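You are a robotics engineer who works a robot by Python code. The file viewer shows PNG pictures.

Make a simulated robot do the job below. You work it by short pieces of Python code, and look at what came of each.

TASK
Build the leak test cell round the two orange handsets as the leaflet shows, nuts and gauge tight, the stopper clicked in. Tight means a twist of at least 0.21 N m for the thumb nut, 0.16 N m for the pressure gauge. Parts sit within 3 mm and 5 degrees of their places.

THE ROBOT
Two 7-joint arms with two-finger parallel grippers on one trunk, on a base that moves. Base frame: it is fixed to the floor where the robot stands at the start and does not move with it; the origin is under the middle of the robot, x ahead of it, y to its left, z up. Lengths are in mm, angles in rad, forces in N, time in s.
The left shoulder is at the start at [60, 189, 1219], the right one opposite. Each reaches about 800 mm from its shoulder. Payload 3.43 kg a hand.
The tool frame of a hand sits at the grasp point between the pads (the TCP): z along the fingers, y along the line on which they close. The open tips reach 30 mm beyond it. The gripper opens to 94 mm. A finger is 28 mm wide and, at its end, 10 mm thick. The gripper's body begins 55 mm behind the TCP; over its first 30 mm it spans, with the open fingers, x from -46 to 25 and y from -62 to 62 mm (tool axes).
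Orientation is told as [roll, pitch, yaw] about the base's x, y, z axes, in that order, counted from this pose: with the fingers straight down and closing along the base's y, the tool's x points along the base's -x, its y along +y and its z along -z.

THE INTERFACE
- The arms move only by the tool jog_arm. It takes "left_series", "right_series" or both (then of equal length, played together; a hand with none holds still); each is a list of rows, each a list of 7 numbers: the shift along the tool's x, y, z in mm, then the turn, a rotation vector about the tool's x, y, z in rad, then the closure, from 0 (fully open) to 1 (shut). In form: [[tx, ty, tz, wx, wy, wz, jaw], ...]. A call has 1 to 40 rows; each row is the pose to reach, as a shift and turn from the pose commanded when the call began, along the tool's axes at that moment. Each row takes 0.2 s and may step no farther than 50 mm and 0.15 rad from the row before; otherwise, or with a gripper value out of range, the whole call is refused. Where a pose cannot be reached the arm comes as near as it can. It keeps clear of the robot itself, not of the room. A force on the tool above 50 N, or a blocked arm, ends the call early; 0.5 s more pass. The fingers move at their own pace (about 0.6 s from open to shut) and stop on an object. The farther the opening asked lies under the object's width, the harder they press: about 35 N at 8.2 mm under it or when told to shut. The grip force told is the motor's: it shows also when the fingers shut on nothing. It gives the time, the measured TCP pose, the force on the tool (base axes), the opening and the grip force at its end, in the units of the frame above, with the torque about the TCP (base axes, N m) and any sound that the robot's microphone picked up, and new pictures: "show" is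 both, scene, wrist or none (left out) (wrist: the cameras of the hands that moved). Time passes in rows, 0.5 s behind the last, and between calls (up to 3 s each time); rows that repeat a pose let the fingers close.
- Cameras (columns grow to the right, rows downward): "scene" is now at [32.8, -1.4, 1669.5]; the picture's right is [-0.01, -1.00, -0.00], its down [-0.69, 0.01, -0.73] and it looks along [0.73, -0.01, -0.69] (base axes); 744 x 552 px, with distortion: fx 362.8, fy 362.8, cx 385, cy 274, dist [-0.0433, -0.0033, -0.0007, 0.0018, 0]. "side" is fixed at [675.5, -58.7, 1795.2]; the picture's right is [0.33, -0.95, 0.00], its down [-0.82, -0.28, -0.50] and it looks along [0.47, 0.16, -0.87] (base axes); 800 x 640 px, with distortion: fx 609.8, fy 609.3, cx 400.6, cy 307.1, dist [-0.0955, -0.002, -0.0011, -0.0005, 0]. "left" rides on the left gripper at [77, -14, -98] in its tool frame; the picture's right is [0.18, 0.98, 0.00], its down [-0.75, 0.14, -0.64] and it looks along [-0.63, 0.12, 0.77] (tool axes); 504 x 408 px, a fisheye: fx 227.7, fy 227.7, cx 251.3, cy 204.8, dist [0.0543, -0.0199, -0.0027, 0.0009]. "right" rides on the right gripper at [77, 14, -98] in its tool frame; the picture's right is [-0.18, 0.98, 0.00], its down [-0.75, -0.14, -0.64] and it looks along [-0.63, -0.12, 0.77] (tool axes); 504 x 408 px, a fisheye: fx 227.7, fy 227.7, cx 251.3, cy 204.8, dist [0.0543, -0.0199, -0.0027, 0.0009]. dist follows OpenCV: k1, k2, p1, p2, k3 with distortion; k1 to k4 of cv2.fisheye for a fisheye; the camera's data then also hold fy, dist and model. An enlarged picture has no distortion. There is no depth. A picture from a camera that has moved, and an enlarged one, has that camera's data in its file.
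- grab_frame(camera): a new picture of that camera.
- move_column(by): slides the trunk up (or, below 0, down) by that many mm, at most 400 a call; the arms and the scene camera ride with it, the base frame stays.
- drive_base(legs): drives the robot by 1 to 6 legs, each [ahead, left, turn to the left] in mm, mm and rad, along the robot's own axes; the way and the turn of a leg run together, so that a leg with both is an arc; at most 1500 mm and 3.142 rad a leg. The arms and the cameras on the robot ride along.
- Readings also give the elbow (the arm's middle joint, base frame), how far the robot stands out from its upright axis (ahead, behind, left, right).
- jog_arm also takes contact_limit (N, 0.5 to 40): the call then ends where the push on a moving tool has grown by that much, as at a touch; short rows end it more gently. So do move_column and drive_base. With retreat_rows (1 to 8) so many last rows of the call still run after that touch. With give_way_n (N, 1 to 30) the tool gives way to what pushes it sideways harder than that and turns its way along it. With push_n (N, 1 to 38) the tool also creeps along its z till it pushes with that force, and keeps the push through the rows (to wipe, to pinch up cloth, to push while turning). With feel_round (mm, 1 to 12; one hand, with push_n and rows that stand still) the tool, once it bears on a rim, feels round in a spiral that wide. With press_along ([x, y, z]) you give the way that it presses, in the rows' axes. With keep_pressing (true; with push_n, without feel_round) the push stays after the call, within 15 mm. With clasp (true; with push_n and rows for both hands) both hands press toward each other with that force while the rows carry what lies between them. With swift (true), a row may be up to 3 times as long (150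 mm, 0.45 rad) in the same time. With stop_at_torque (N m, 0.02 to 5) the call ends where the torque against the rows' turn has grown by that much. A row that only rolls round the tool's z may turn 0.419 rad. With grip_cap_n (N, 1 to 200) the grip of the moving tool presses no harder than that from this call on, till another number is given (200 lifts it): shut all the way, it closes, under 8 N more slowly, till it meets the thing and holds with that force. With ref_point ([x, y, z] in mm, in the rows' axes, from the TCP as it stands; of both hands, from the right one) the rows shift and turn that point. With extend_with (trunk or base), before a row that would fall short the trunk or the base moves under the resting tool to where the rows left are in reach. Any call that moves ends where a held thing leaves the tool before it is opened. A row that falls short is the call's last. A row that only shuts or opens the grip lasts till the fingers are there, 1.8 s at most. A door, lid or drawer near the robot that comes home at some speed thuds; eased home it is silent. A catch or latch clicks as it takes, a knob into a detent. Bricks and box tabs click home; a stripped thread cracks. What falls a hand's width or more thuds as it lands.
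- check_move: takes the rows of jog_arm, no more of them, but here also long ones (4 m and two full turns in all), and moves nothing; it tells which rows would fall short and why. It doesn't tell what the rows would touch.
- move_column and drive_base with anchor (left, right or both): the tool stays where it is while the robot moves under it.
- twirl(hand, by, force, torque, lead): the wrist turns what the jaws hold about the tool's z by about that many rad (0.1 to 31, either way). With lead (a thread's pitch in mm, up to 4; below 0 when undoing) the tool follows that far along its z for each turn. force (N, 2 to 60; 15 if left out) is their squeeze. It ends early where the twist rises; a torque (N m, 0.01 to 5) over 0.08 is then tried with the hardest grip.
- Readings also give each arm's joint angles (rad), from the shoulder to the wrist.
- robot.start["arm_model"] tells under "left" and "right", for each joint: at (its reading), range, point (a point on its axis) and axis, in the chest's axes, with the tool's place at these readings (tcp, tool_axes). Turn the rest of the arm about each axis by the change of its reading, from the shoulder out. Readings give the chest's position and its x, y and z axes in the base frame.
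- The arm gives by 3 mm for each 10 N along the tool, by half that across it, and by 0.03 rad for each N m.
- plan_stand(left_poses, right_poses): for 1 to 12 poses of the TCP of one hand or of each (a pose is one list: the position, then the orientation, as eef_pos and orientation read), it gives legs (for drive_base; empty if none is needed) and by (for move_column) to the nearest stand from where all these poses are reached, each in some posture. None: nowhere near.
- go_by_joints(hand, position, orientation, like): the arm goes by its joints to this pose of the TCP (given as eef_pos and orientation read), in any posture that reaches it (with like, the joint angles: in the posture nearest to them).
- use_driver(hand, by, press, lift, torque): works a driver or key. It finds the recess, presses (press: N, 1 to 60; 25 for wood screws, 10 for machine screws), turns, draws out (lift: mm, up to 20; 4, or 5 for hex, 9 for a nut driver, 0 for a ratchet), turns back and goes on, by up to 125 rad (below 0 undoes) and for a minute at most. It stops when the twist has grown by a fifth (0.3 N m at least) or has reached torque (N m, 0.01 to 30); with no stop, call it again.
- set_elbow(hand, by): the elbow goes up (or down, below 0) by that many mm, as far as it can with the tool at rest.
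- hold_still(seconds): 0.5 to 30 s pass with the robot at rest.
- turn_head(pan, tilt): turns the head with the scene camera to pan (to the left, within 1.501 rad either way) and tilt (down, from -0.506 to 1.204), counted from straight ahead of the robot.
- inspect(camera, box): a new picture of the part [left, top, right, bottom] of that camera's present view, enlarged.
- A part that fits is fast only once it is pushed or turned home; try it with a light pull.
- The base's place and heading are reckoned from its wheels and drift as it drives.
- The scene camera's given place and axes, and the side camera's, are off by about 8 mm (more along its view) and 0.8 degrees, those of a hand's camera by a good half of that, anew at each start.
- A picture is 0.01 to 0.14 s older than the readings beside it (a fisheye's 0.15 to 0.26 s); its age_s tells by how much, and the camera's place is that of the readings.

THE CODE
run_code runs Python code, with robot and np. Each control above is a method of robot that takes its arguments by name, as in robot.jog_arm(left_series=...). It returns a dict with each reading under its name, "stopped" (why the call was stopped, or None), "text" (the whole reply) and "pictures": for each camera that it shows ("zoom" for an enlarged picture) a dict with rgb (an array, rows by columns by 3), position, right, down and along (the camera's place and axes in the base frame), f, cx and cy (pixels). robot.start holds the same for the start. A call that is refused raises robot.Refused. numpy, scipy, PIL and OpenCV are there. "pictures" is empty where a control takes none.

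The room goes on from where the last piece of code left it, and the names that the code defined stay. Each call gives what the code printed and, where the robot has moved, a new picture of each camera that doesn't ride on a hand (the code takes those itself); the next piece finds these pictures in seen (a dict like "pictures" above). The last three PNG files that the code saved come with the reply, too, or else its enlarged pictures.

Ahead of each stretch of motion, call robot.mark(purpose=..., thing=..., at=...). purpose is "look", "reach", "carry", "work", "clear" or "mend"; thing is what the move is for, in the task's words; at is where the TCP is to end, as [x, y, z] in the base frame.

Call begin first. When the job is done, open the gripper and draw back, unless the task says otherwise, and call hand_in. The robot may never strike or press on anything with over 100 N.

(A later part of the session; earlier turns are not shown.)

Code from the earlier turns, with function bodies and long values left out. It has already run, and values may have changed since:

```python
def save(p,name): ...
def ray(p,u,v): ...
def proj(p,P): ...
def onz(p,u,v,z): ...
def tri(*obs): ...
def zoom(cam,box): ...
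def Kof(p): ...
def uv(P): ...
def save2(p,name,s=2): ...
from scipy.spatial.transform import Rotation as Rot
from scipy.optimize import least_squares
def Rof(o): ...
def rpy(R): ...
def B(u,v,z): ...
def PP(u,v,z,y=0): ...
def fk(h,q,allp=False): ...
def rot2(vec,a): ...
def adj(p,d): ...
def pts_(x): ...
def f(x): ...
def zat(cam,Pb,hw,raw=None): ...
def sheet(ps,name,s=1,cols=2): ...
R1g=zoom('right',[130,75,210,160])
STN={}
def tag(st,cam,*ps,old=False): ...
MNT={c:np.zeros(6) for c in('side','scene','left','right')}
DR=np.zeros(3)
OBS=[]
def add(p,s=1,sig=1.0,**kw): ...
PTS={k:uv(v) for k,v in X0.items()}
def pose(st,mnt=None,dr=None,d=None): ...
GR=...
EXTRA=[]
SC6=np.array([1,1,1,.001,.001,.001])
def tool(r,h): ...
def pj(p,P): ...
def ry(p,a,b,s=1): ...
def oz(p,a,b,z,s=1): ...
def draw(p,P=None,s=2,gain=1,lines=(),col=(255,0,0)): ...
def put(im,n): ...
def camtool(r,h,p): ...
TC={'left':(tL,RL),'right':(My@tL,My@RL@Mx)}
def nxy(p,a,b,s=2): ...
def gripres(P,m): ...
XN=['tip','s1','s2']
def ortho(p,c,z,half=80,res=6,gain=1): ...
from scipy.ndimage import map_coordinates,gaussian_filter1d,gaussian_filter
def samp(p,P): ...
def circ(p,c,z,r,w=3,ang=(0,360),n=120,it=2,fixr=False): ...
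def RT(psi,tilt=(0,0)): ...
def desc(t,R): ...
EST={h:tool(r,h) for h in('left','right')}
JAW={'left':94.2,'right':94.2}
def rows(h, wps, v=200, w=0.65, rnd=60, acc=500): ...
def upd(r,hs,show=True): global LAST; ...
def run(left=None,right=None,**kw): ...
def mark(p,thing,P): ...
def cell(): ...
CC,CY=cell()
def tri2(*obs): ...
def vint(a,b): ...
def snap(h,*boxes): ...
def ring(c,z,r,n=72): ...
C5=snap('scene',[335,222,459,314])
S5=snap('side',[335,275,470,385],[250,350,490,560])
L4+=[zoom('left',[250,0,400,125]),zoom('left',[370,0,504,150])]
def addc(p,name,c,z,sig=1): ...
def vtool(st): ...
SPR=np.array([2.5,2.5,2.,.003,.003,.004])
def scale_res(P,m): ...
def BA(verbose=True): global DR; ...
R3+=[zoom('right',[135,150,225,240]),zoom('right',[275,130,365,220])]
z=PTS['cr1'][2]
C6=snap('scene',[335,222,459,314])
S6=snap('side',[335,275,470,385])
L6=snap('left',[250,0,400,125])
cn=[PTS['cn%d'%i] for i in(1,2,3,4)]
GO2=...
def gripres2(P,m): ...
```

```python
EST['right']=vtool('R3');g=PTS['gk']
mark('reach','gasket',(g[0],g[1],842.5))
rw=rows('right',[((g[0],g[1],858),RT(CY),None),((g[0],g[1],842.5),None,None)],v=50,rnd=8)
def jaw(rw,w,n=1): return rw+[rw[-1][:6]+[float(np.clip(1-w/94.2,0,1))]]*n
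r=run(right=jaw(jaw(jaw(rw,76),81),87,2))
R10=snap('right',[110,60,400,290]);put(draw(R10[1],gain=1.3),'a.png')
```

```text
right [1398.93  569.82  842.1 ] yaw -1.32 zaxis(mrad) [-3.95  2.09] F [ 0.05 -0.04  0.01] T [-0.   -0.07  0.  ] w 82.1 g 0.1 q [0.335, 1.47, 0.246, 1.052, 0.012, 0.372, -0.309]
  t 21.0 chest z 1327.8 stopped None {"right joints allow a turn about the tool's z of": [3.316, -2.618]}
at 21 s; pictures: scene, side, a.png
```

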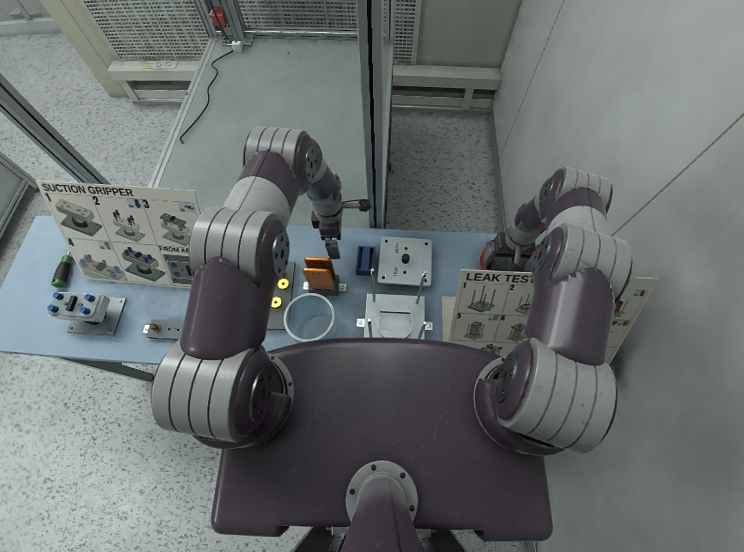

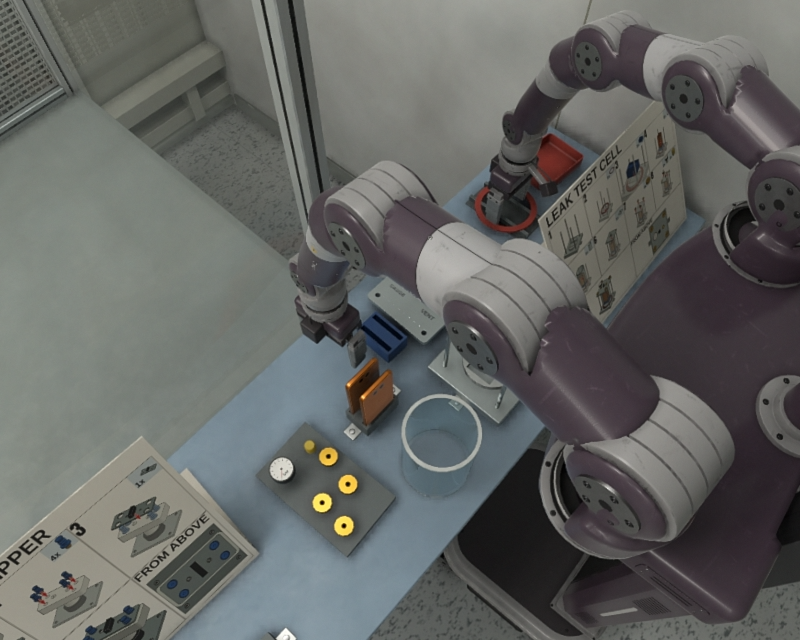

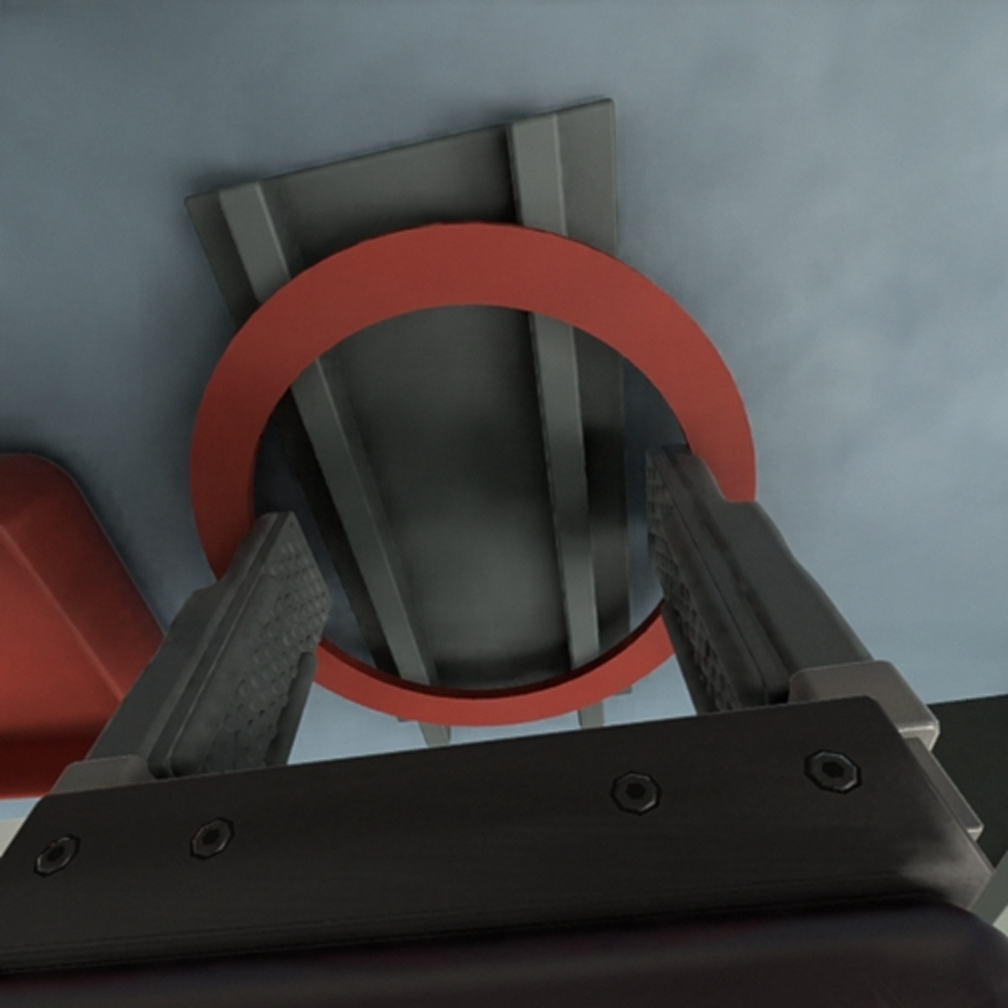

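```python
def efit(ps,model,x0,sig,ws=(10,5,3,2),pr=True):
    # model(x) -> per picture: list of polylines (3D)
    x0=np.array(x0,float);x=x0.copy();sig=np.array(sig,float);ims=[gaussian_filter(p['rgb'].astype(float),(.7,.7,0)) for p in ps]
    def pr_(x): return [pj(p,np.concatenate(Ls)) for p,Ls in zip(ps,model(x))]
    for w in ws:
        E=[];N=[];OK=[]
        for p,im,Ls in zip(ps,ims,model(x)):
            for L in Ls:
                q=pj(p,L);t=np.gradient(q,axis=0);n=np.stack([-t[:,1],t[:,0]],1);n/=np.linalg.norm(n,axis=1)[:,None]+1e-12
                s=np.arange(-w,w+.01,.1);S=q[:,None]+s[None,:,None]*n[:,None]
                v=np.stack([map_coordinates(im[...,k],[S[...,1],S[...,0]],order=1,cval=np.nan) for k in range(3)],-1)
                g=np.linalg.norm(gaussian_filter1d(v,5,axis=1,order=1,mode='nearest'),axis=2);ok=np.isfinite(g).all(1);g=np.nan_to_num(g);k=g.argmax(1)
                E.append(S[np.arange(len(q)),k]);N.append(n);OK.append(ok&(g.max(1)>.15))
        E=np.concatenate(E);N=np.concatenate(N);OK=np.concatenate(OK);fs=max(.5,w/5)
        def f(y):
            e=((np.concatenate(pr_(x0+y*sig))-E)*N).sum(1)[OK]/fs
            return np.r_[np.sign(e)*np.sqrt(np.log1p(e*e)),y]
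        s=least_squares(f,(x-x0)/sig,diff_step=None,method='trf');x=x0+s.x*sig
    e=((np.concatenate(pr_(x))-E)*N).sum(1)[OK]
    if pr:print('  fit',x,'+-',np.sqrt(np.diag(np.linalg.inv(s.jac.T@s.jac)))*sig,'med',np.median(abs(e)).round(2),'inl',(abs(e)<.7).mean().round(2),'n',OK.sum(),len(OK))
    return x
def arc(r,z,a0=0,a1=360,n=60,c=(0,0)):
    a=np.radians(np.linspace(a0,a1,n));return np.stack([c[0]+r*np.cos(a),c[1]+r*np.sin(a),np.full(n,z,float)],1)
def seg(a,b,n=20,m=.06): return np.array(a,float)+np.linspace(m,1-m,n)[:,None]*(np.array(b,float)-np.array(a,float))
def place(Ls,x):
    # x: u,v,z, tilt about u, tilt about v (mrad), yaw (deg)
    R=Rot.from_rotvec([x[3]/1000,x[4]/1000,0]).as_matrix()@Rot.from_euler('z',x[5],degrees=True).as_matrix();return [L@R.T+np.array(x[:3]) for L in Ls]
GK=[arc(64.1,0,170,370,80),arc(64.1,0,60,120,25),arc(52,0,185,355,60)]
def intool(st,x):
    t,R=vtool(st);Ro=Rot.from_rotvec([x[3]/1000,x[4]/1000,0]).as_matrix()@Rot.from_euler('z',x[5],degrees=True).as_matrix();return R.T@(np.array(x[:3])-t),R.T@Ro
x=efit([R10[1]],lambda x:[place(GK,x)],[*PTS['gk'],0,0,0],[3,3,3,10,10,.01]);a,b=intool(R10[1]['st'],x);print(a,b[:,2]*1000)
mark('carry','gasket',(1094.3,381.7,862))
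t=EST['right'][0];r=run(right=rows('right',[((t[0],t[1],900),None,None)],v=100))
R11=snap('right',[110,60,400,290]);t,R=vtool(R11[1]['st'])
x=efit([R11[1]],lambda x:[place(GK,x)],[*(t+R@a),0,0,0],[3,3,3,30,30,.01]);a,b=intool(R11[1]['st'],x);print(a,b[:,2]*1000)
put(draw(R11[1],gain=1.3,lines=place(GK,x)),'a.png')
```

```text
fit [1399.19  571.43  820.42    1.08    0.37   -0.  ] +- [0.03 0.02 0.08 1.42 2.13 0.01] med 0.18 inl 0.89 n 161 165
[ 0.15 -0.05 22.17] [  -1.      3.96 -999.99]
right [1399.35  570.1   900.9 ] yaw -1.32 zaxis(mrad) [-3.91  4.09] F [-0.71 -1.16 -0.4 ] T [0.01 0.04 0.02] w 82.1 g 0.0 q [0.337, 1.257, 0.291, 1.227, 0.012, 0.363, -0.311]
  t 22.4 chest z 1327.8 stopped None {"right joints allow a turn about the tool's z of": [3.316, -2.618]}
  fit [1399.2   570.38  877.82    4.2    -2.7    -0.  ] +- [0.04 0.02 0.08 1.46 2.25 0.01] med 0.12 inl 0.84 n 157 165
[ 0.15  0.01 22.24] [   0.07    6.49 -999.98]
at 22 s; pictures: scene, side, a.png
```

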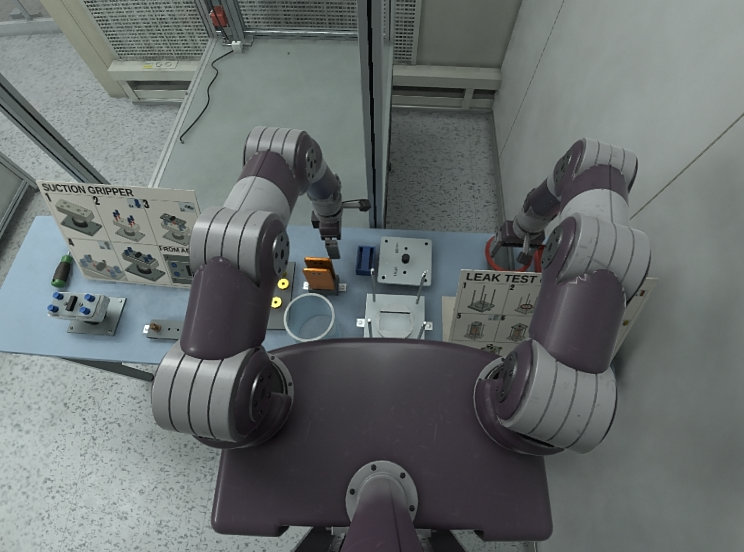

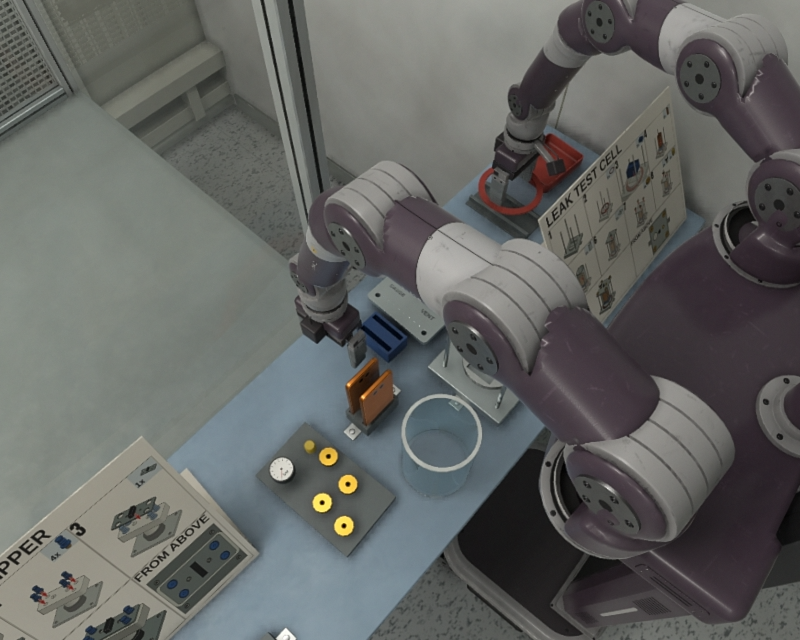

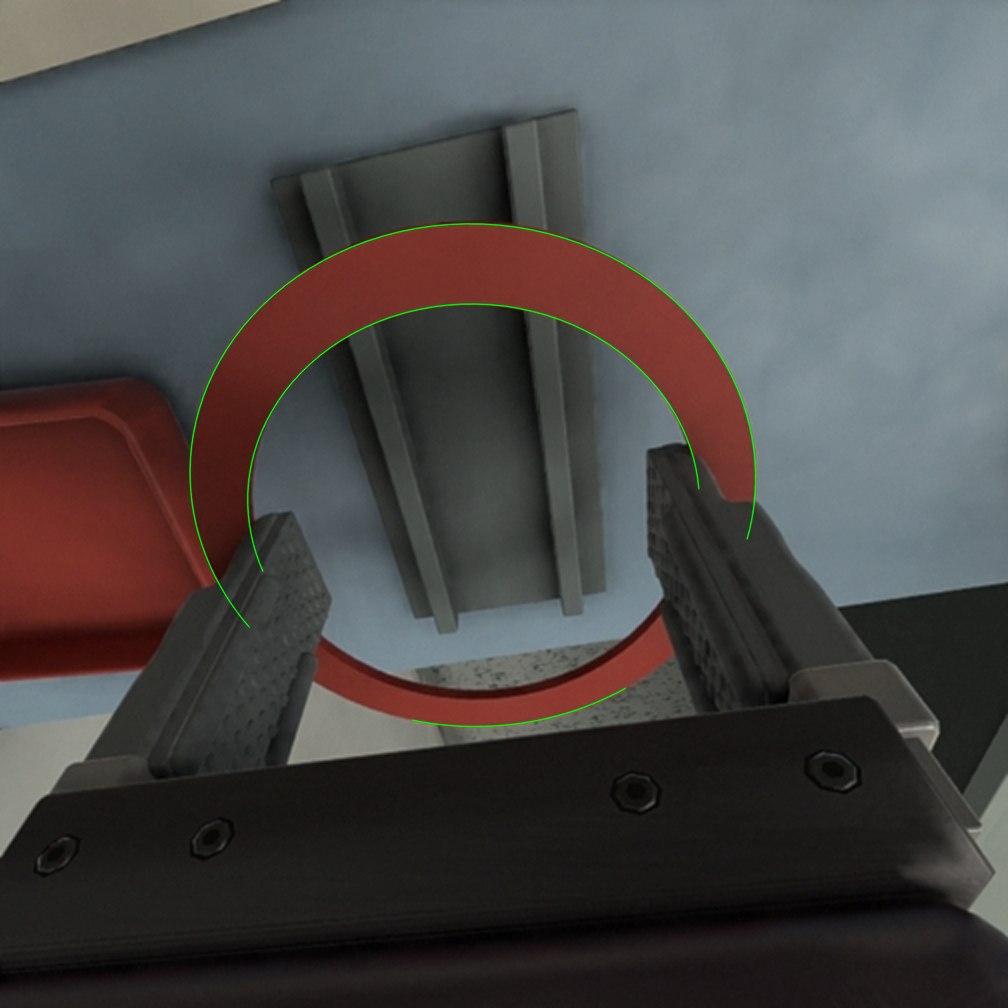

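```python
CC,CY=cell();GT=a.copy()
rw=rows('right',[((1350,566,1010),RT(CY),None),((1130,520,1100),None,None),((CC[0],CC[1],1105),None,None),((CC[0],CC[1],1010),None,None)],v=190,rnd=[70,70,35])
print(len(rw),robot.check_move(right_series=rw)['text'])
r=run(right=rw)
R12=snap('right',((CC[0],CC[1],832),70),[60,20,440,300])
stat=lambda:[PTS[k] for k in GR[0]+GR[5]+GR[6]]
put(draw(R12[1],stat()),'a.png');put(draw(R12[0],stat()),'b.png')
```

```text
17 every row is in reach
right [1091.26  382.85 1007.9 ] yaw -1.21 zaxis(mrad) [-1.02 -0.98] F [ 0.22  0.52 -0.1 ] T [ 0.01  0.03 -0.01] w 82.1 g 0.0 q [-0.609, 0.639, 0.543, 1.977, -0.003, -0.017, 0.646]
  t 26.2 chest z 1328.8 stopped None {"right joints allow a turn about the tool's z of": [5.236, -6.283]}
at 26 s; pictures: scene, side, a.png, b.png
```

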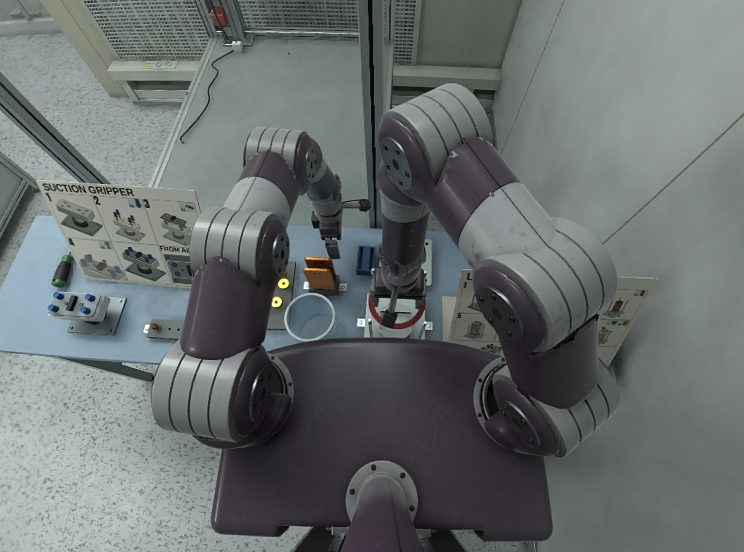

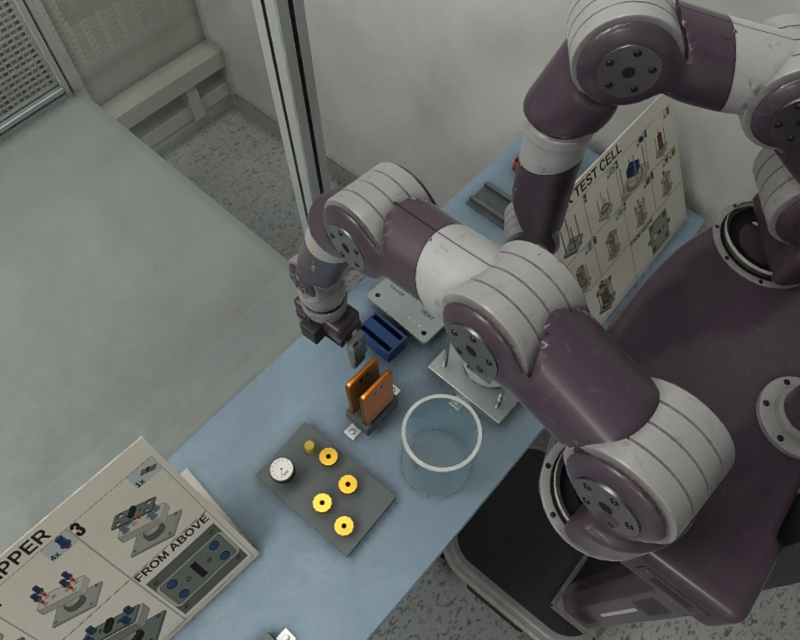

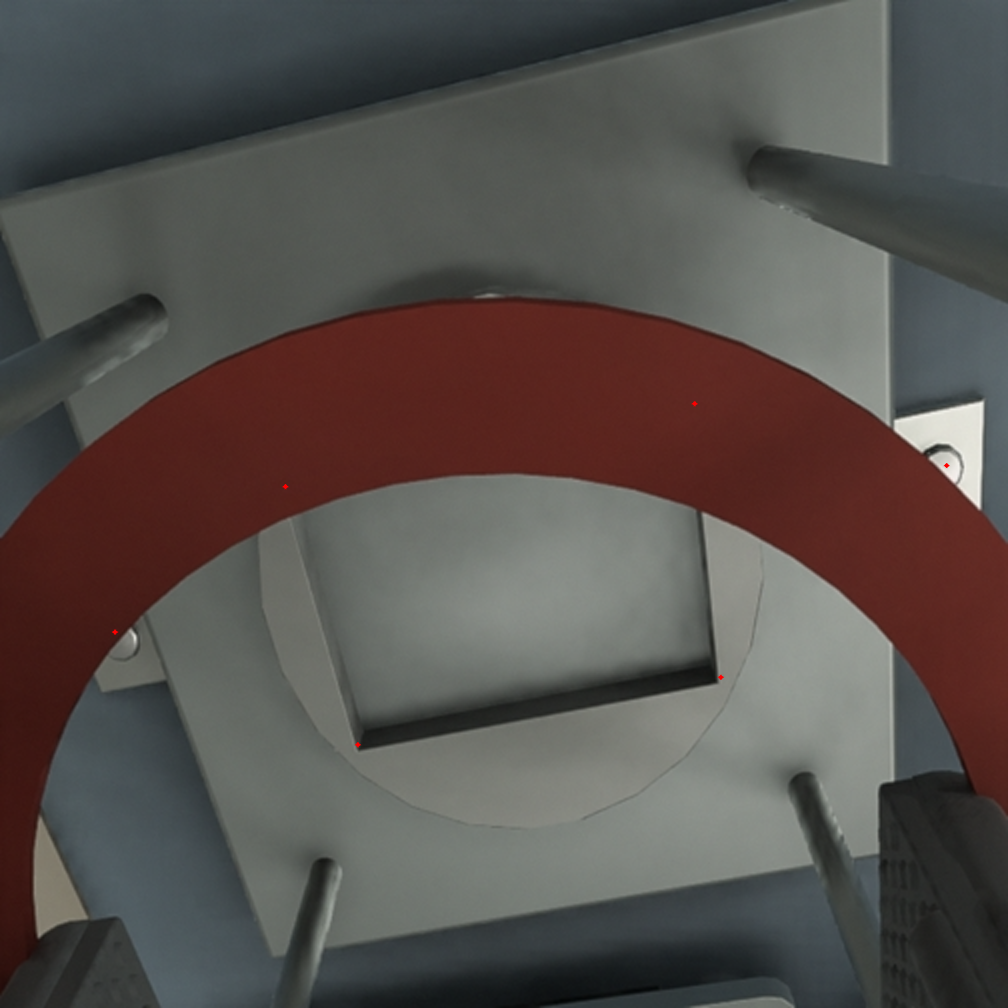

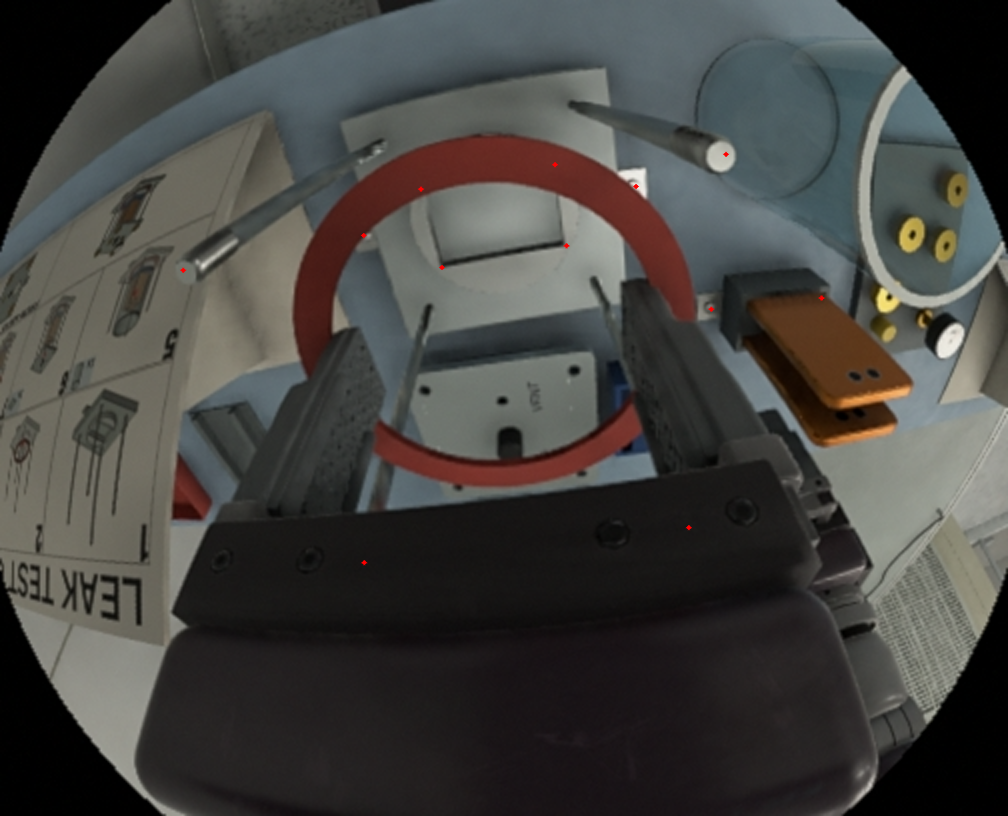

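```python
def locate(st):
    ob=[o for o in OBS if o[1]==st];P=np.array([PTS[o[0]] for o in ob]);xy=np.array([o[2:4] for o in ob]);sg=np.array([o[4] for o in ob])
    def f(y):
        t,R=pose(st,d=y*SPR);c=(P-t)@R;return np.r_[((c[:,:2]/c[:,2:]-xy)/(np.hypot(sg,.15/c[:,2]))[:,None]).ravel(),y]
    s=least_squares(f,np.zeros(6));STN[st]['d']=s.x*SPR;print(st,'d',s.x*SPR/SC6,'res',s.fun[:-6].round(1))
    if STN[st]['cam'] in TC: EST[STN[st]['cam']]=vtool(st);print(desc(*vtool(st)))
add(R12[1],2,pk1=(358,750),pk2=(718,682),bscr=(944,468),bscr2=(118,642))
locate(R12[0]['st'])
r=run(right=rows('right',[((CC[0],CC[1],970),RT(CY),None),((CC[0],CC[1],870),None,None)],v=90,rnd=20))
R13=snap('right',((CC[0],CC[1],840),105),((CC[0],CC[1],832),68))
put(draw(R13[1],stat(),gain=1.3),'a.png');put(draw(R13[2],stat(),gain=1.3),'b.png')
```

```text
R12 d [-1.15 -1.11  0.64 -0.62 -0.37 -7.25] res [ 0.4  0.7  0.9 -0.4 -0.6  0.8 -0.8 -1.1]
[1091.85  380.96 1007.69] yaw -1.46 zaxis(mrad) [ 1.77 -2.33]
right [1092.52  381.1   870.  ] yaw -0.75 zaxis(mrad) [-4.01 -0.95] F [ 0.03  0.45 -0.4 ] T [0.   0.02 0.03] w 82.1 g 0.1 q [-0.609, 1.131, 0.531, 1.667, -0.007, -0.194, 0.642]
  t 28.5 chest z 1329.3 stopped None {"right joints allow a turn about the tool's z of": [2.269, -3.665]}
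at 28 s; pictures: scene, side, a.png, b.png
```

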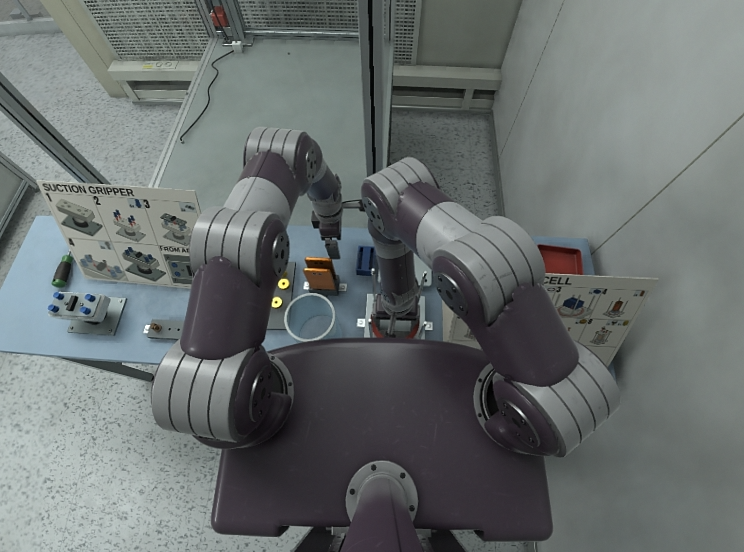

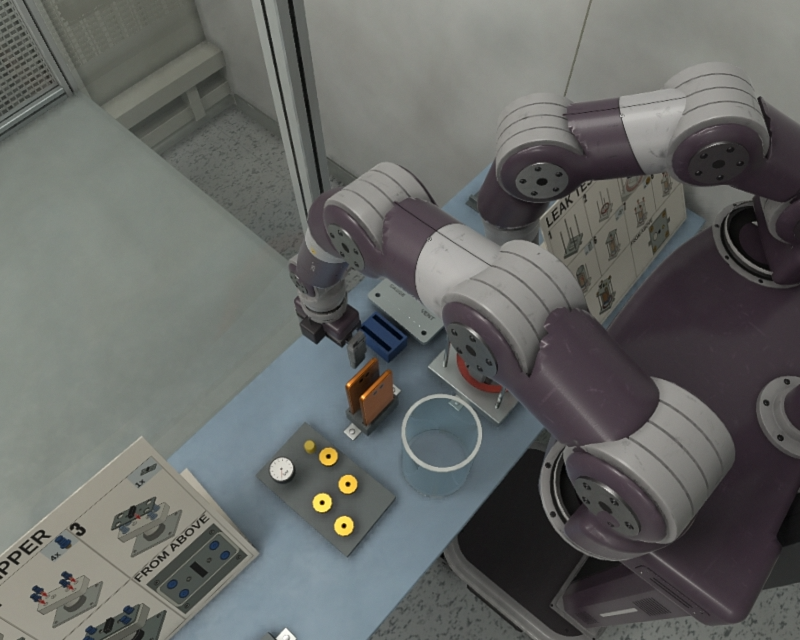

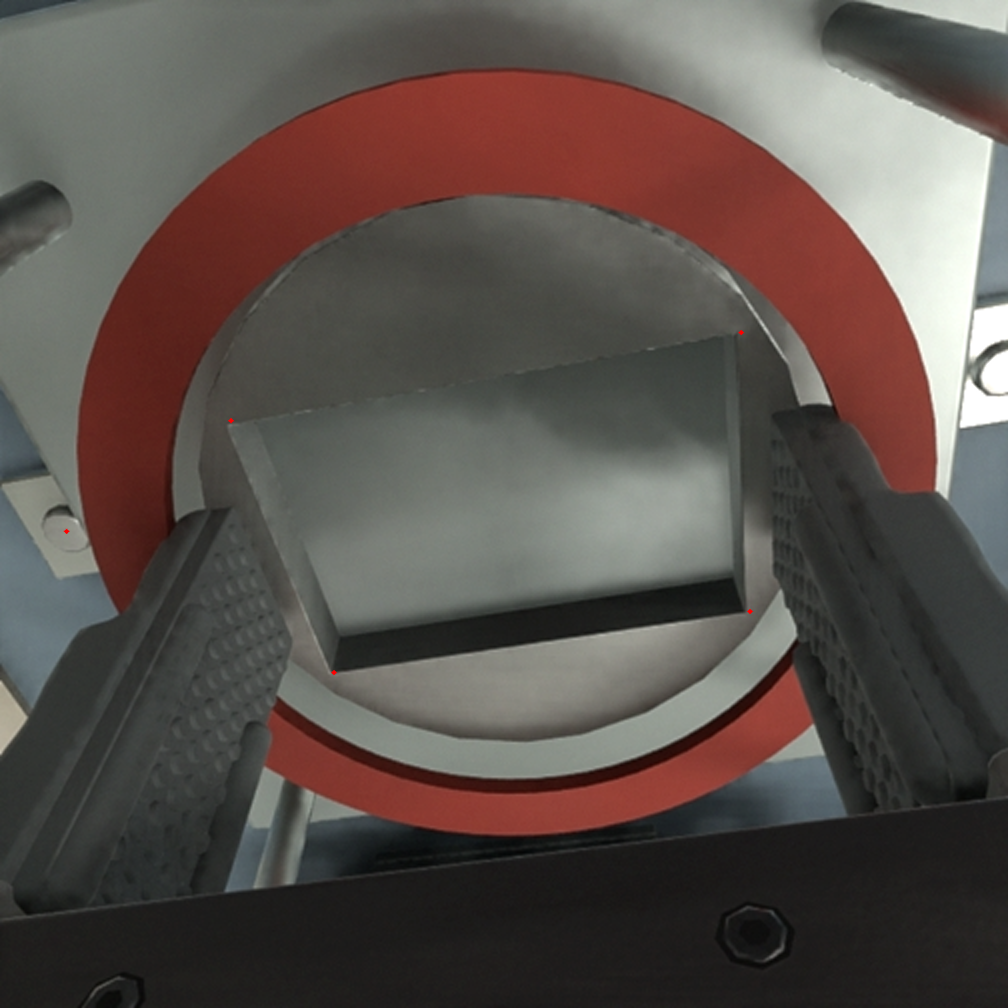

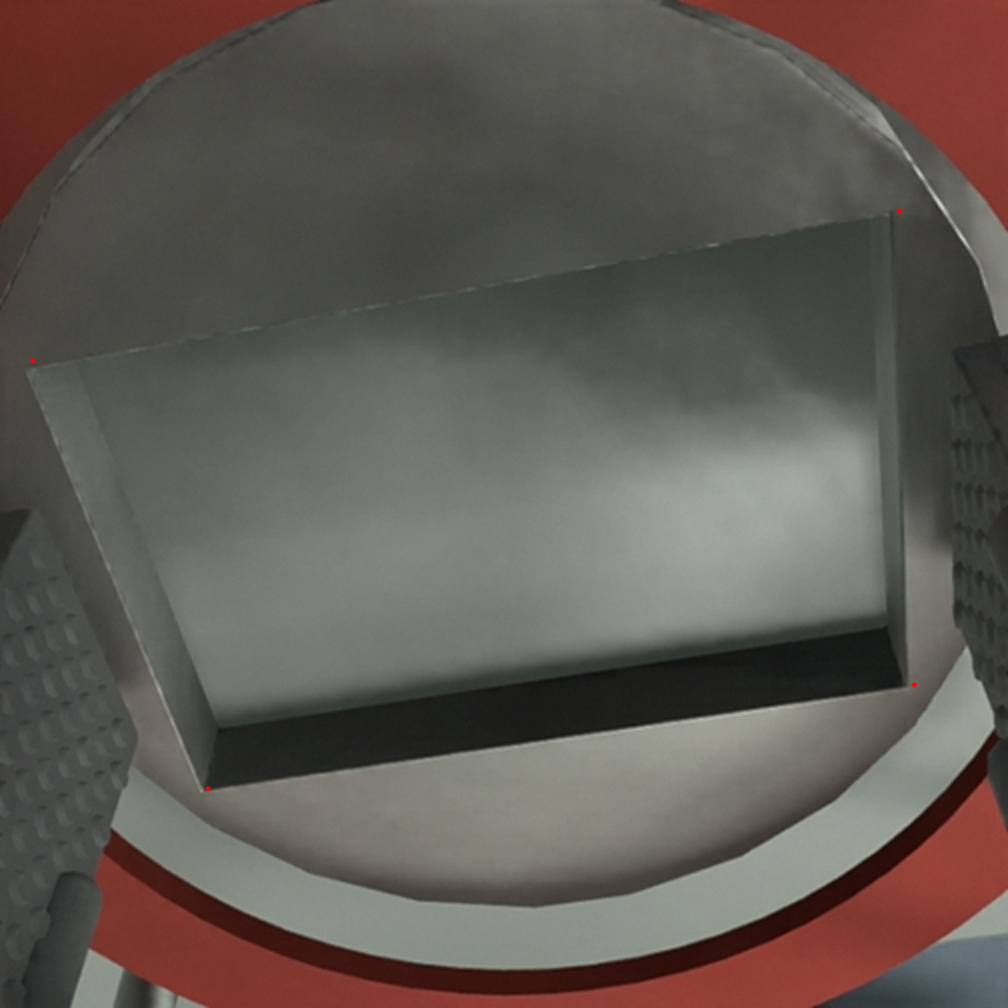

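```python
add(R13[2],2,sig=1.5,pk4=(27,368),pk3=(893,213),pk2=(908,686),pk1=(203,792));add(R13[1],2,sig=1.5,bscr2=(62,529))
BA();CC,CY=cell();st=R13[0]['st'];print(desc(*vtool(st)),STN[st]['d']/SC6,[PTS[k] for k in GR[5]])
t,R=vtool(st);x=efit([R13[1]],lambda x:[place(GK,x)],[*(t+R@GT),0,0,0],[3,3,3,30,30,.01]);print(intool(st,x)[0])
def zat_(p,a,b,P,s=2):
    o,d=ry(p,a,b,s);k=(P[:2]-o[:2])@d[:2]/(d[:2]@d[:2]);return o+k*d
print(zat_(R13[2],218,727,PTS['pk1']),zat_(R13[2],887,627,PTS['pk2']))
print(circ(R13[2],CC,PTS['pk1'][2],50.6,1,ang=(45,135),fixr=True))
```

```text
rms 0.5465657295409657 drift [ 9.28  0.32 -0.53] bad [('tr1', 'L1', array([-2.7, -0.5]))]
side [-1.48 -1.43 -8.26 -5.34 -2.11  1.18] +- [2.23 2.09 1.99 1.68 2.02 2.58]
scene [ -1.31  -5.68   4.1    6.94   0.88 -18.74] +- [1.52 1.31 1.7  1.08 1.45 1.8 ]
left [ 0.31 -3.8   3.72 -1.89 -3.21  1.95] +- [0.23 0.38 1.06 1.8  1.6  1.19]
right [2.65 1.   2.12 1.56 1.05 0.01] +- [0.27 0.39 1.09 1.8  1.73 1.09]
centre (array([1094.63,  381.89, 1019.35]), np.float64(-0.9720051215166862))
[1093.77  380.02  869.03] yaw -0.64 zaxis(mrad) [-5.03  0.95] [-0.04 -0.1  -0.46  1.4   0.88  0.8 ] [array([1134.74,  407.01,  831.89]), array([1055.4 ,  408.28,  831.83]), array([1054.59,  356.93,  831.9 ]), array([1133.79,  355.32,  831.9 ])]
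  fit [1093.66  380.02  846.96    2.63   -1.74   -0.  ] +- [0.03 0.02 0.05 0.96 1.49 0.01] med 0.11 inl 0.81 n 156 165
[ 0.01  0.   22.06]
[1134.82  406.97  819.88] [1055.59  408.32  820.12]
[1094.73  381.89   50.6     0.11    1.  ]
at 28 s; pictures: none, as the robot has not moved
```

```python
ZB=PTS['pk1'][2]
def rect(a,b,z,n=25,sides='NSEW',c=(0,0)):
    d=dict(N=((-a,b),(a,b)),S=((-a,-b),(a,-b)),E=((a,-b),(a,b)),W=((-a,-b),(-a,b)));return [seg((*np.add(d[k][0],c),z),(*np.add(d[k][1],c),z),n) for k in sides]
PK=rect(39.65,25.75,0)+[arc(50.6,0,55,125,25)]
def loc(ps,Lss,xm,ws=(10,5,3,2)):
    st=ps[0]['st'];STN[st]['d']=np.zeros(6);xm=np.array(xm,float)
    x=efit(ps,lambda x:[place(Ls,x) for Ls in Lss],xm,[2.5,2.5,1.5,2,2,.25],ws=ws)
    Q=(Rot.from_rotvec([x[3]/1000,x[4]/1000,0])*Rot.from_euler('z',x[5]-xm[5],degrees=True)).inv();t,R=pose(st)
    STN[st]['d']=np.r_[Q.apply(t-x[:3])+xm[:3]-t,Q.as_rotvec()]
    if STN[st]['cam'] in TC: EST[STN[st]['cam']]=vtool(st);print(' ',st,desc(*vtool(st)))
EST['right']=vtool(st)
r=run(right=rows('right',[((CC[0]+.1,CC[1],ZB+30.8),None,None)],v=20))
R14=snap('right',((CC[0],CC[1],832),76));loc([R14[1]],[PK],[*CC[:2],ZB,0,0,CY],ws=(6,4,3,2))
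put(draw(R14[1],lines=place(PK,[*CC[:2],ZB,0,0,CY]),gain=1.3),'a.png')
```

```text
right [1096.91  385.41  864.1 ] yaw -0.75 zaxis(mrad) [-3.99  1.05] F [ 0.28  0.11 -0.1 ] T [ 0.   -0.03  0.03] w 82.1 g 0.0 q [-0.59, 1.157, 0.527, 1.641, -0.009, -0.188, 0.625]
  t 30.3 chest z 1329.3 stopped None {"right joints allow a turn about the tool's z of": [2.269, -3.491]}
  fit [1094.82  381.97  832.82   -5.18    0.27   -0.81] +- [0.03 0.04 0.07 1.03 1.55 0.06] med 0.37 inl 0.74 n 125 125
  R14 [1096.21  384.49  862.23] yaw -0.77 zaxis(mrad) [-2.67  6.38]
at 30 s; pictures: scene, side, a.png
```

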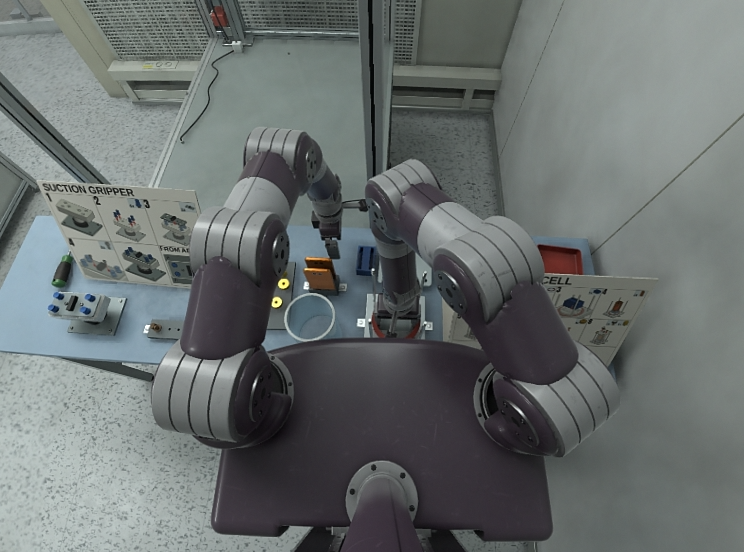

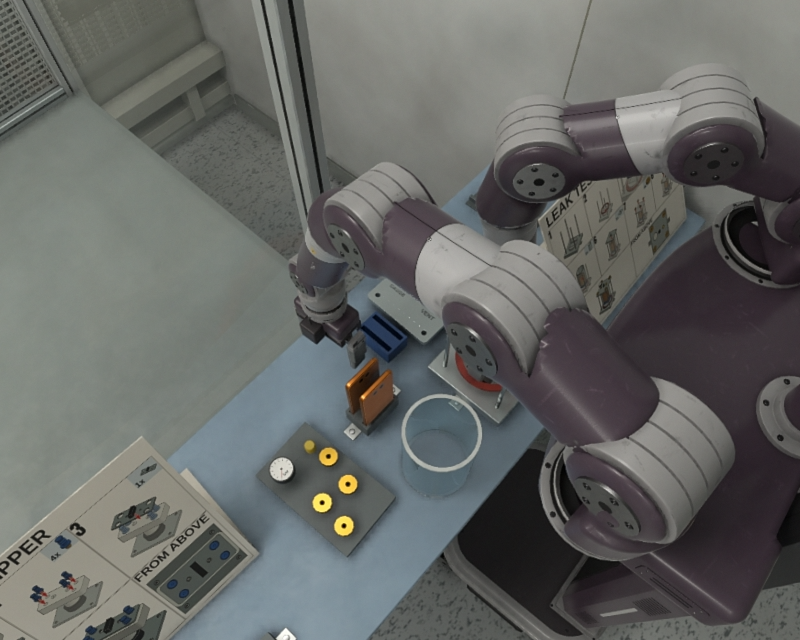

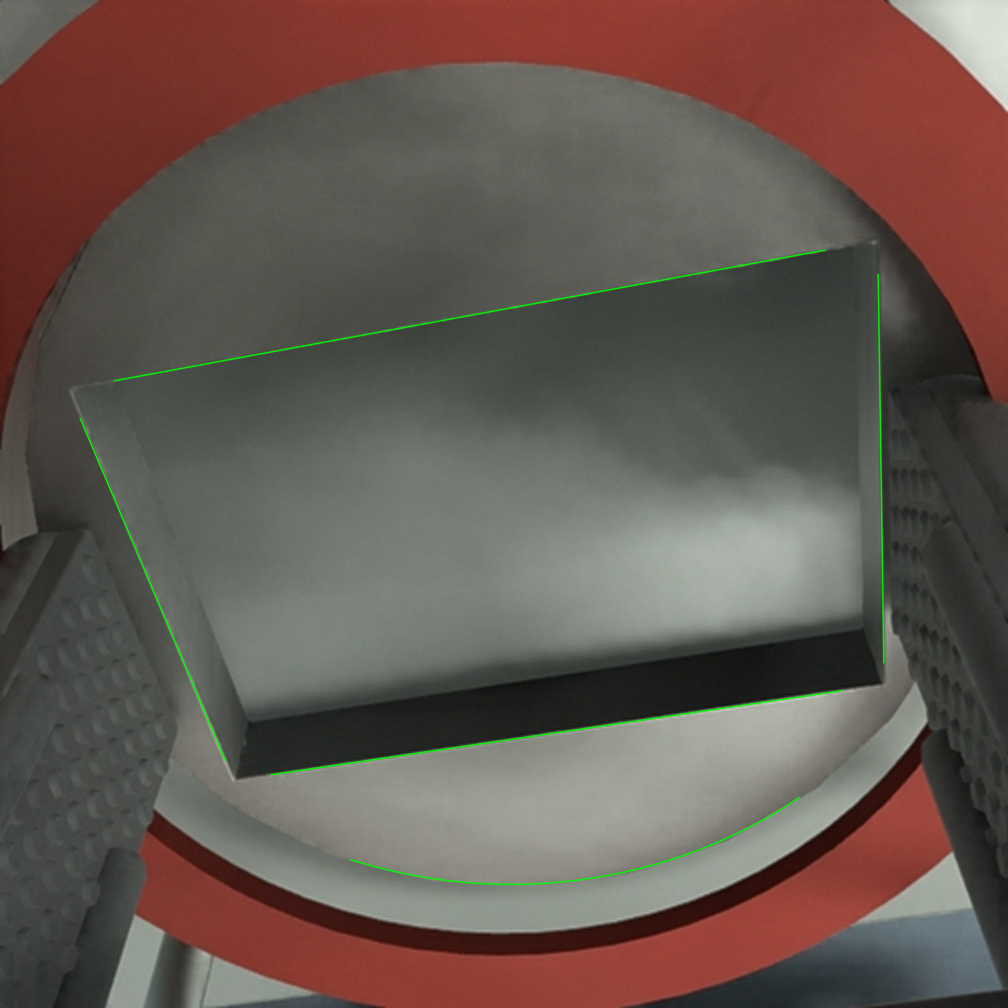

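```python
def nudge(h,d,n=3,dyaw=0,hold=0):
    R=EST[h][1];s=R.T@np.array(d,float);w=R.T@np.array([0,0,np.radians(dyaw)]);j=float(np.clip(1-JAW[h]/94.2,0,1))
    return [[*map(float,s*k),*map(float,w*k),j] for k in list(np.linspace(0,1,n+1)[1:])+[1]*hold]
d=CC-EST['right'][0];d[2]=0;print(d)
r=run(right=nudge('right',d,4))
R15=snap('right',((CC[0],CC[1],832),76));loc([R15[1]],[PK],[*CC[:2],ZB,0,0,CY],ws=(6,4,3,2));print(CC)
```

```text
[-1.58 -2.6   0.  ]
right [1094.3   382.81  863.1 ] yaw -0.75 zaxis(mrad) [-3.99  1.05] F [ 0.01 -0.54  0.  ] T [-0.03  0.01 -0.03] w 82.1 g 0.0 q [-0.595, 1.155, 0.529, 1.642, -0.007, -0.192, 0.627]
  t 31.3 chest z 1329.3 stopped None {"right joints allow a turn about the tool's z of": [2.269, -3.491]}
  fit [1095.82  382.97  833.4    -5.25    1.1    -0.78] +- [0.03 0.04 0.07 1.06 1.54 0.06] med 0.37 inl 0.78 n 125 125
  R15 [1096.01  383.41  861.94] yaw -0.92 zaxis(mrad) [-1.85  6.43]
[1094.63  381.89 1019.35]
at 31 s; pictures: scene, side, 121_zoom.png
```

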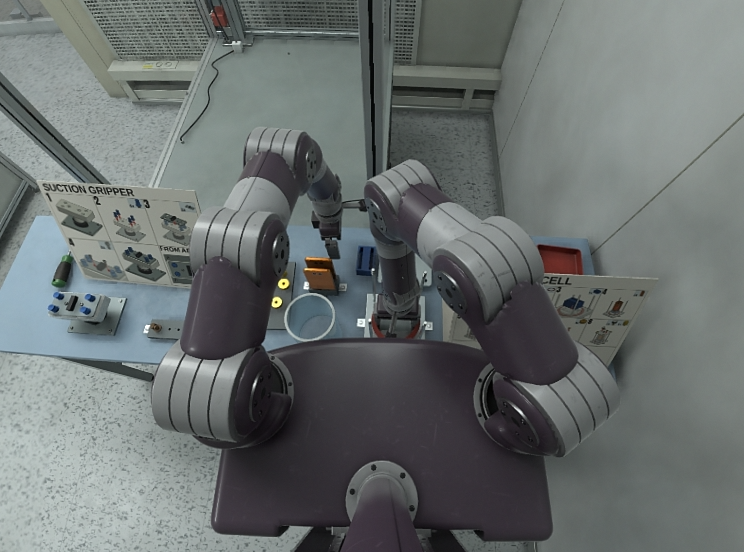

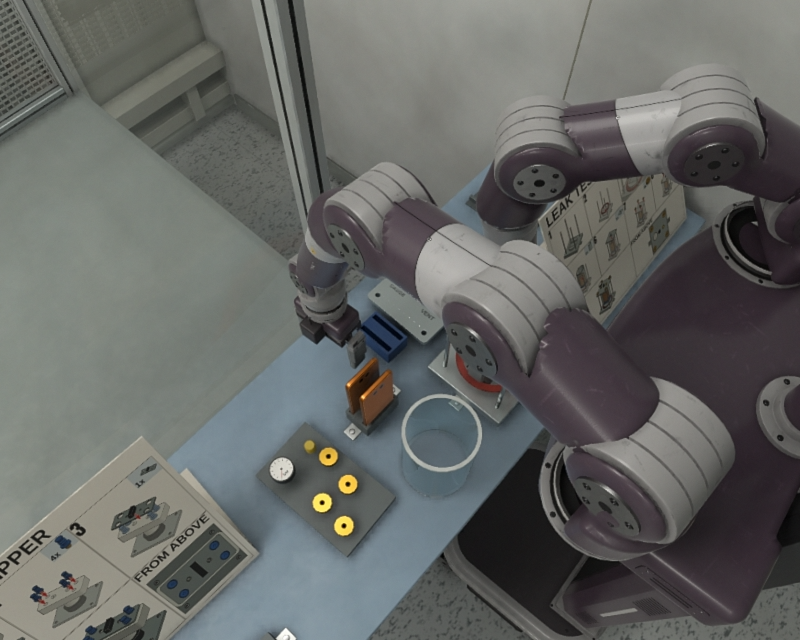

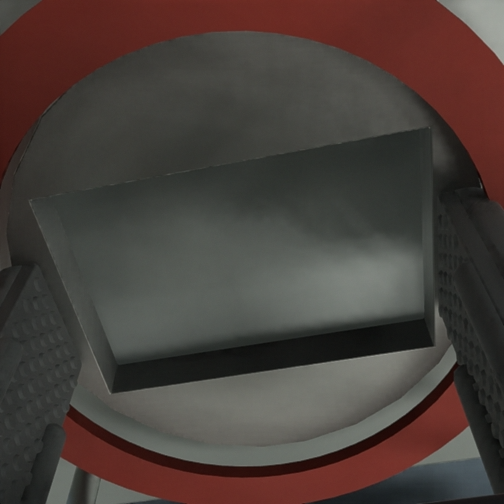

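```python
def PKm(y): return [seg((-39.6,y[0],0),(39.6,y[0],0),25),seg((-39.6,-y[1],0),(39.6,-y[1],0),25),seg((y[2],-25.7,0),(y[2],25.7,0),25),seg((-y[3],-25.7,0),(-y[3],25.7,0),25),arc(y[4],0,55,125,25),seg((-39.6,25.7,y[5]),(39.6,25.7,y[5]),25)]
XC=[*CC[:2],ZB,0,0,CY]
y=efit([R13[2]],lambda y:[place(PKm(y),XC)],[25.75,25.75,39.65,39.65,50.6,-12],[1]*6,ws=(4,3,2));PK=PKm(y)
for p in(R14[1],R15[1]):loc([p],[PK],XC,ws=(8,4,3,2))
put(draw(R15[1],stat(),gain=1.3),'a.png')
```

```text
fit [ 25.63  25.68  39.98  39.41  50.58 -11.69] +- [0.03 0.03 0.03 0.03 0.04 0.04] med 0.22 inl 0.77 n 149 150
  fit [1094.55  381.99  832.76   -2.29   -0.63   -0.82] +- [0.03 0.04 0.06 0.88 1.44 0.06] med 0.2 inl 0.87 n 150 150
  R14 [1096.51  384.55  862.28] yaw -0.77 zaxis(mrad) [-3.57  3.49]
  fit [1095.55  382.91  833.44   -2.07   -0.32   -0.91] +- [0.03 0.04 0.06 0.88 1.47 0.06] med 0.2 inl 0.85 n 150 150
  R15 [1096.32  383.56  861.9 ] yaw -0.79 zaxis(mrad) [-3.28  3.24]
at 31 s; pictures: a.png
```

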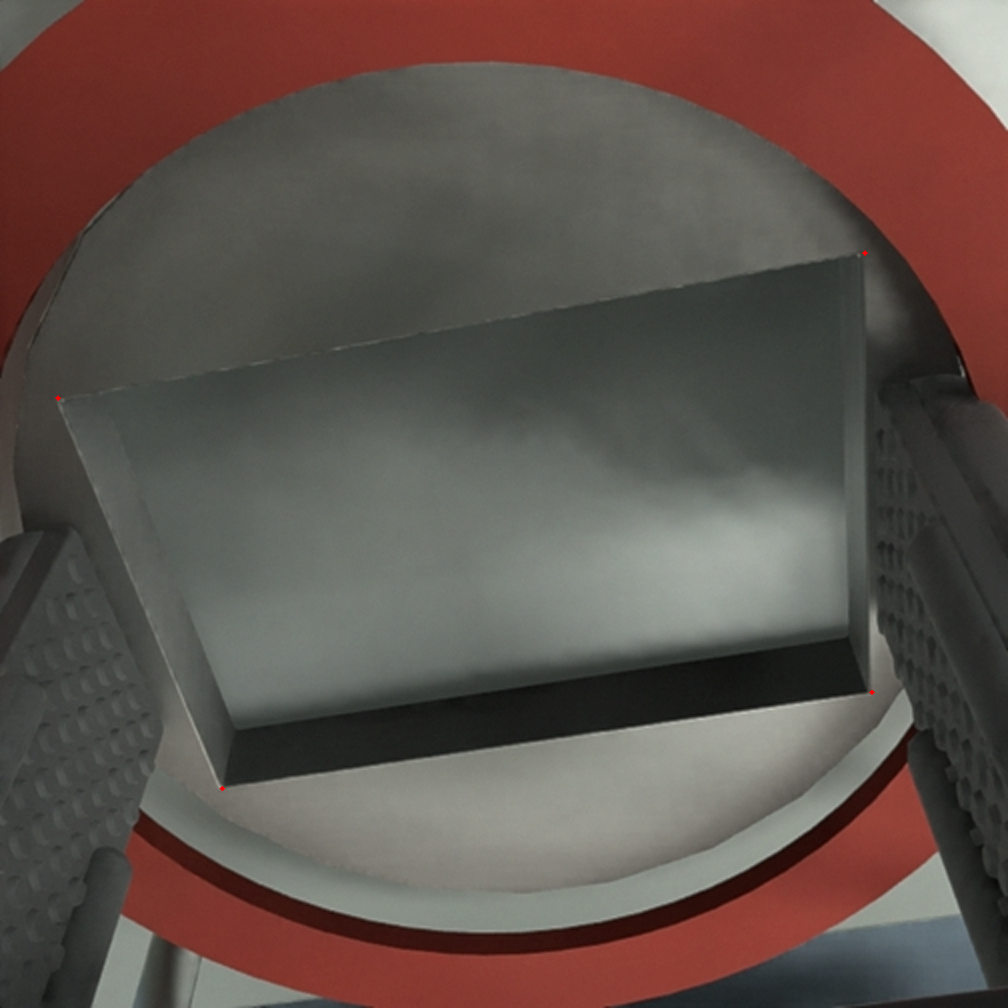

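```python
r=run(right=nudge('right',(-1.5,-1.5,0.2),3))
R16=snap('right',((CC[0],CC[1],832),76));loc([R16[1]],[PK],XC,ws=(8,4,3,2));print(CC)
```

```text
right [1094.61  380.23  862.9 ] yaw -0.75 zaxis(mrad) [-3.99  1.05] F [-0.22 -0.52 -0.6 ] T [-0.03 -0.05  0.06] w 82.1 g 0.2 q [-0.604, 1.155, 0.532, 1.646, -0.007, -0.195, 0.635]
  t 32.2 chest z 1329.3 stopped None {"right joints allow a turn about the tool's z of": [2.269, -6.283]}
  fit [1094.17  382.13  831.78   -1.69   -1.07   -1.06] +- [0.03 0.04 0.06 0.92 1.45 0.06] med 0.21 inl 0.83 n 149 150
  R16 [1095.08  380.41  861.89] yaw -0.71 zaxis(mrad) [-3.42  3.27]
[1094.63  381.89 1019.35]
at 32 s; pictures: scene, side, 125_zoom.png
```

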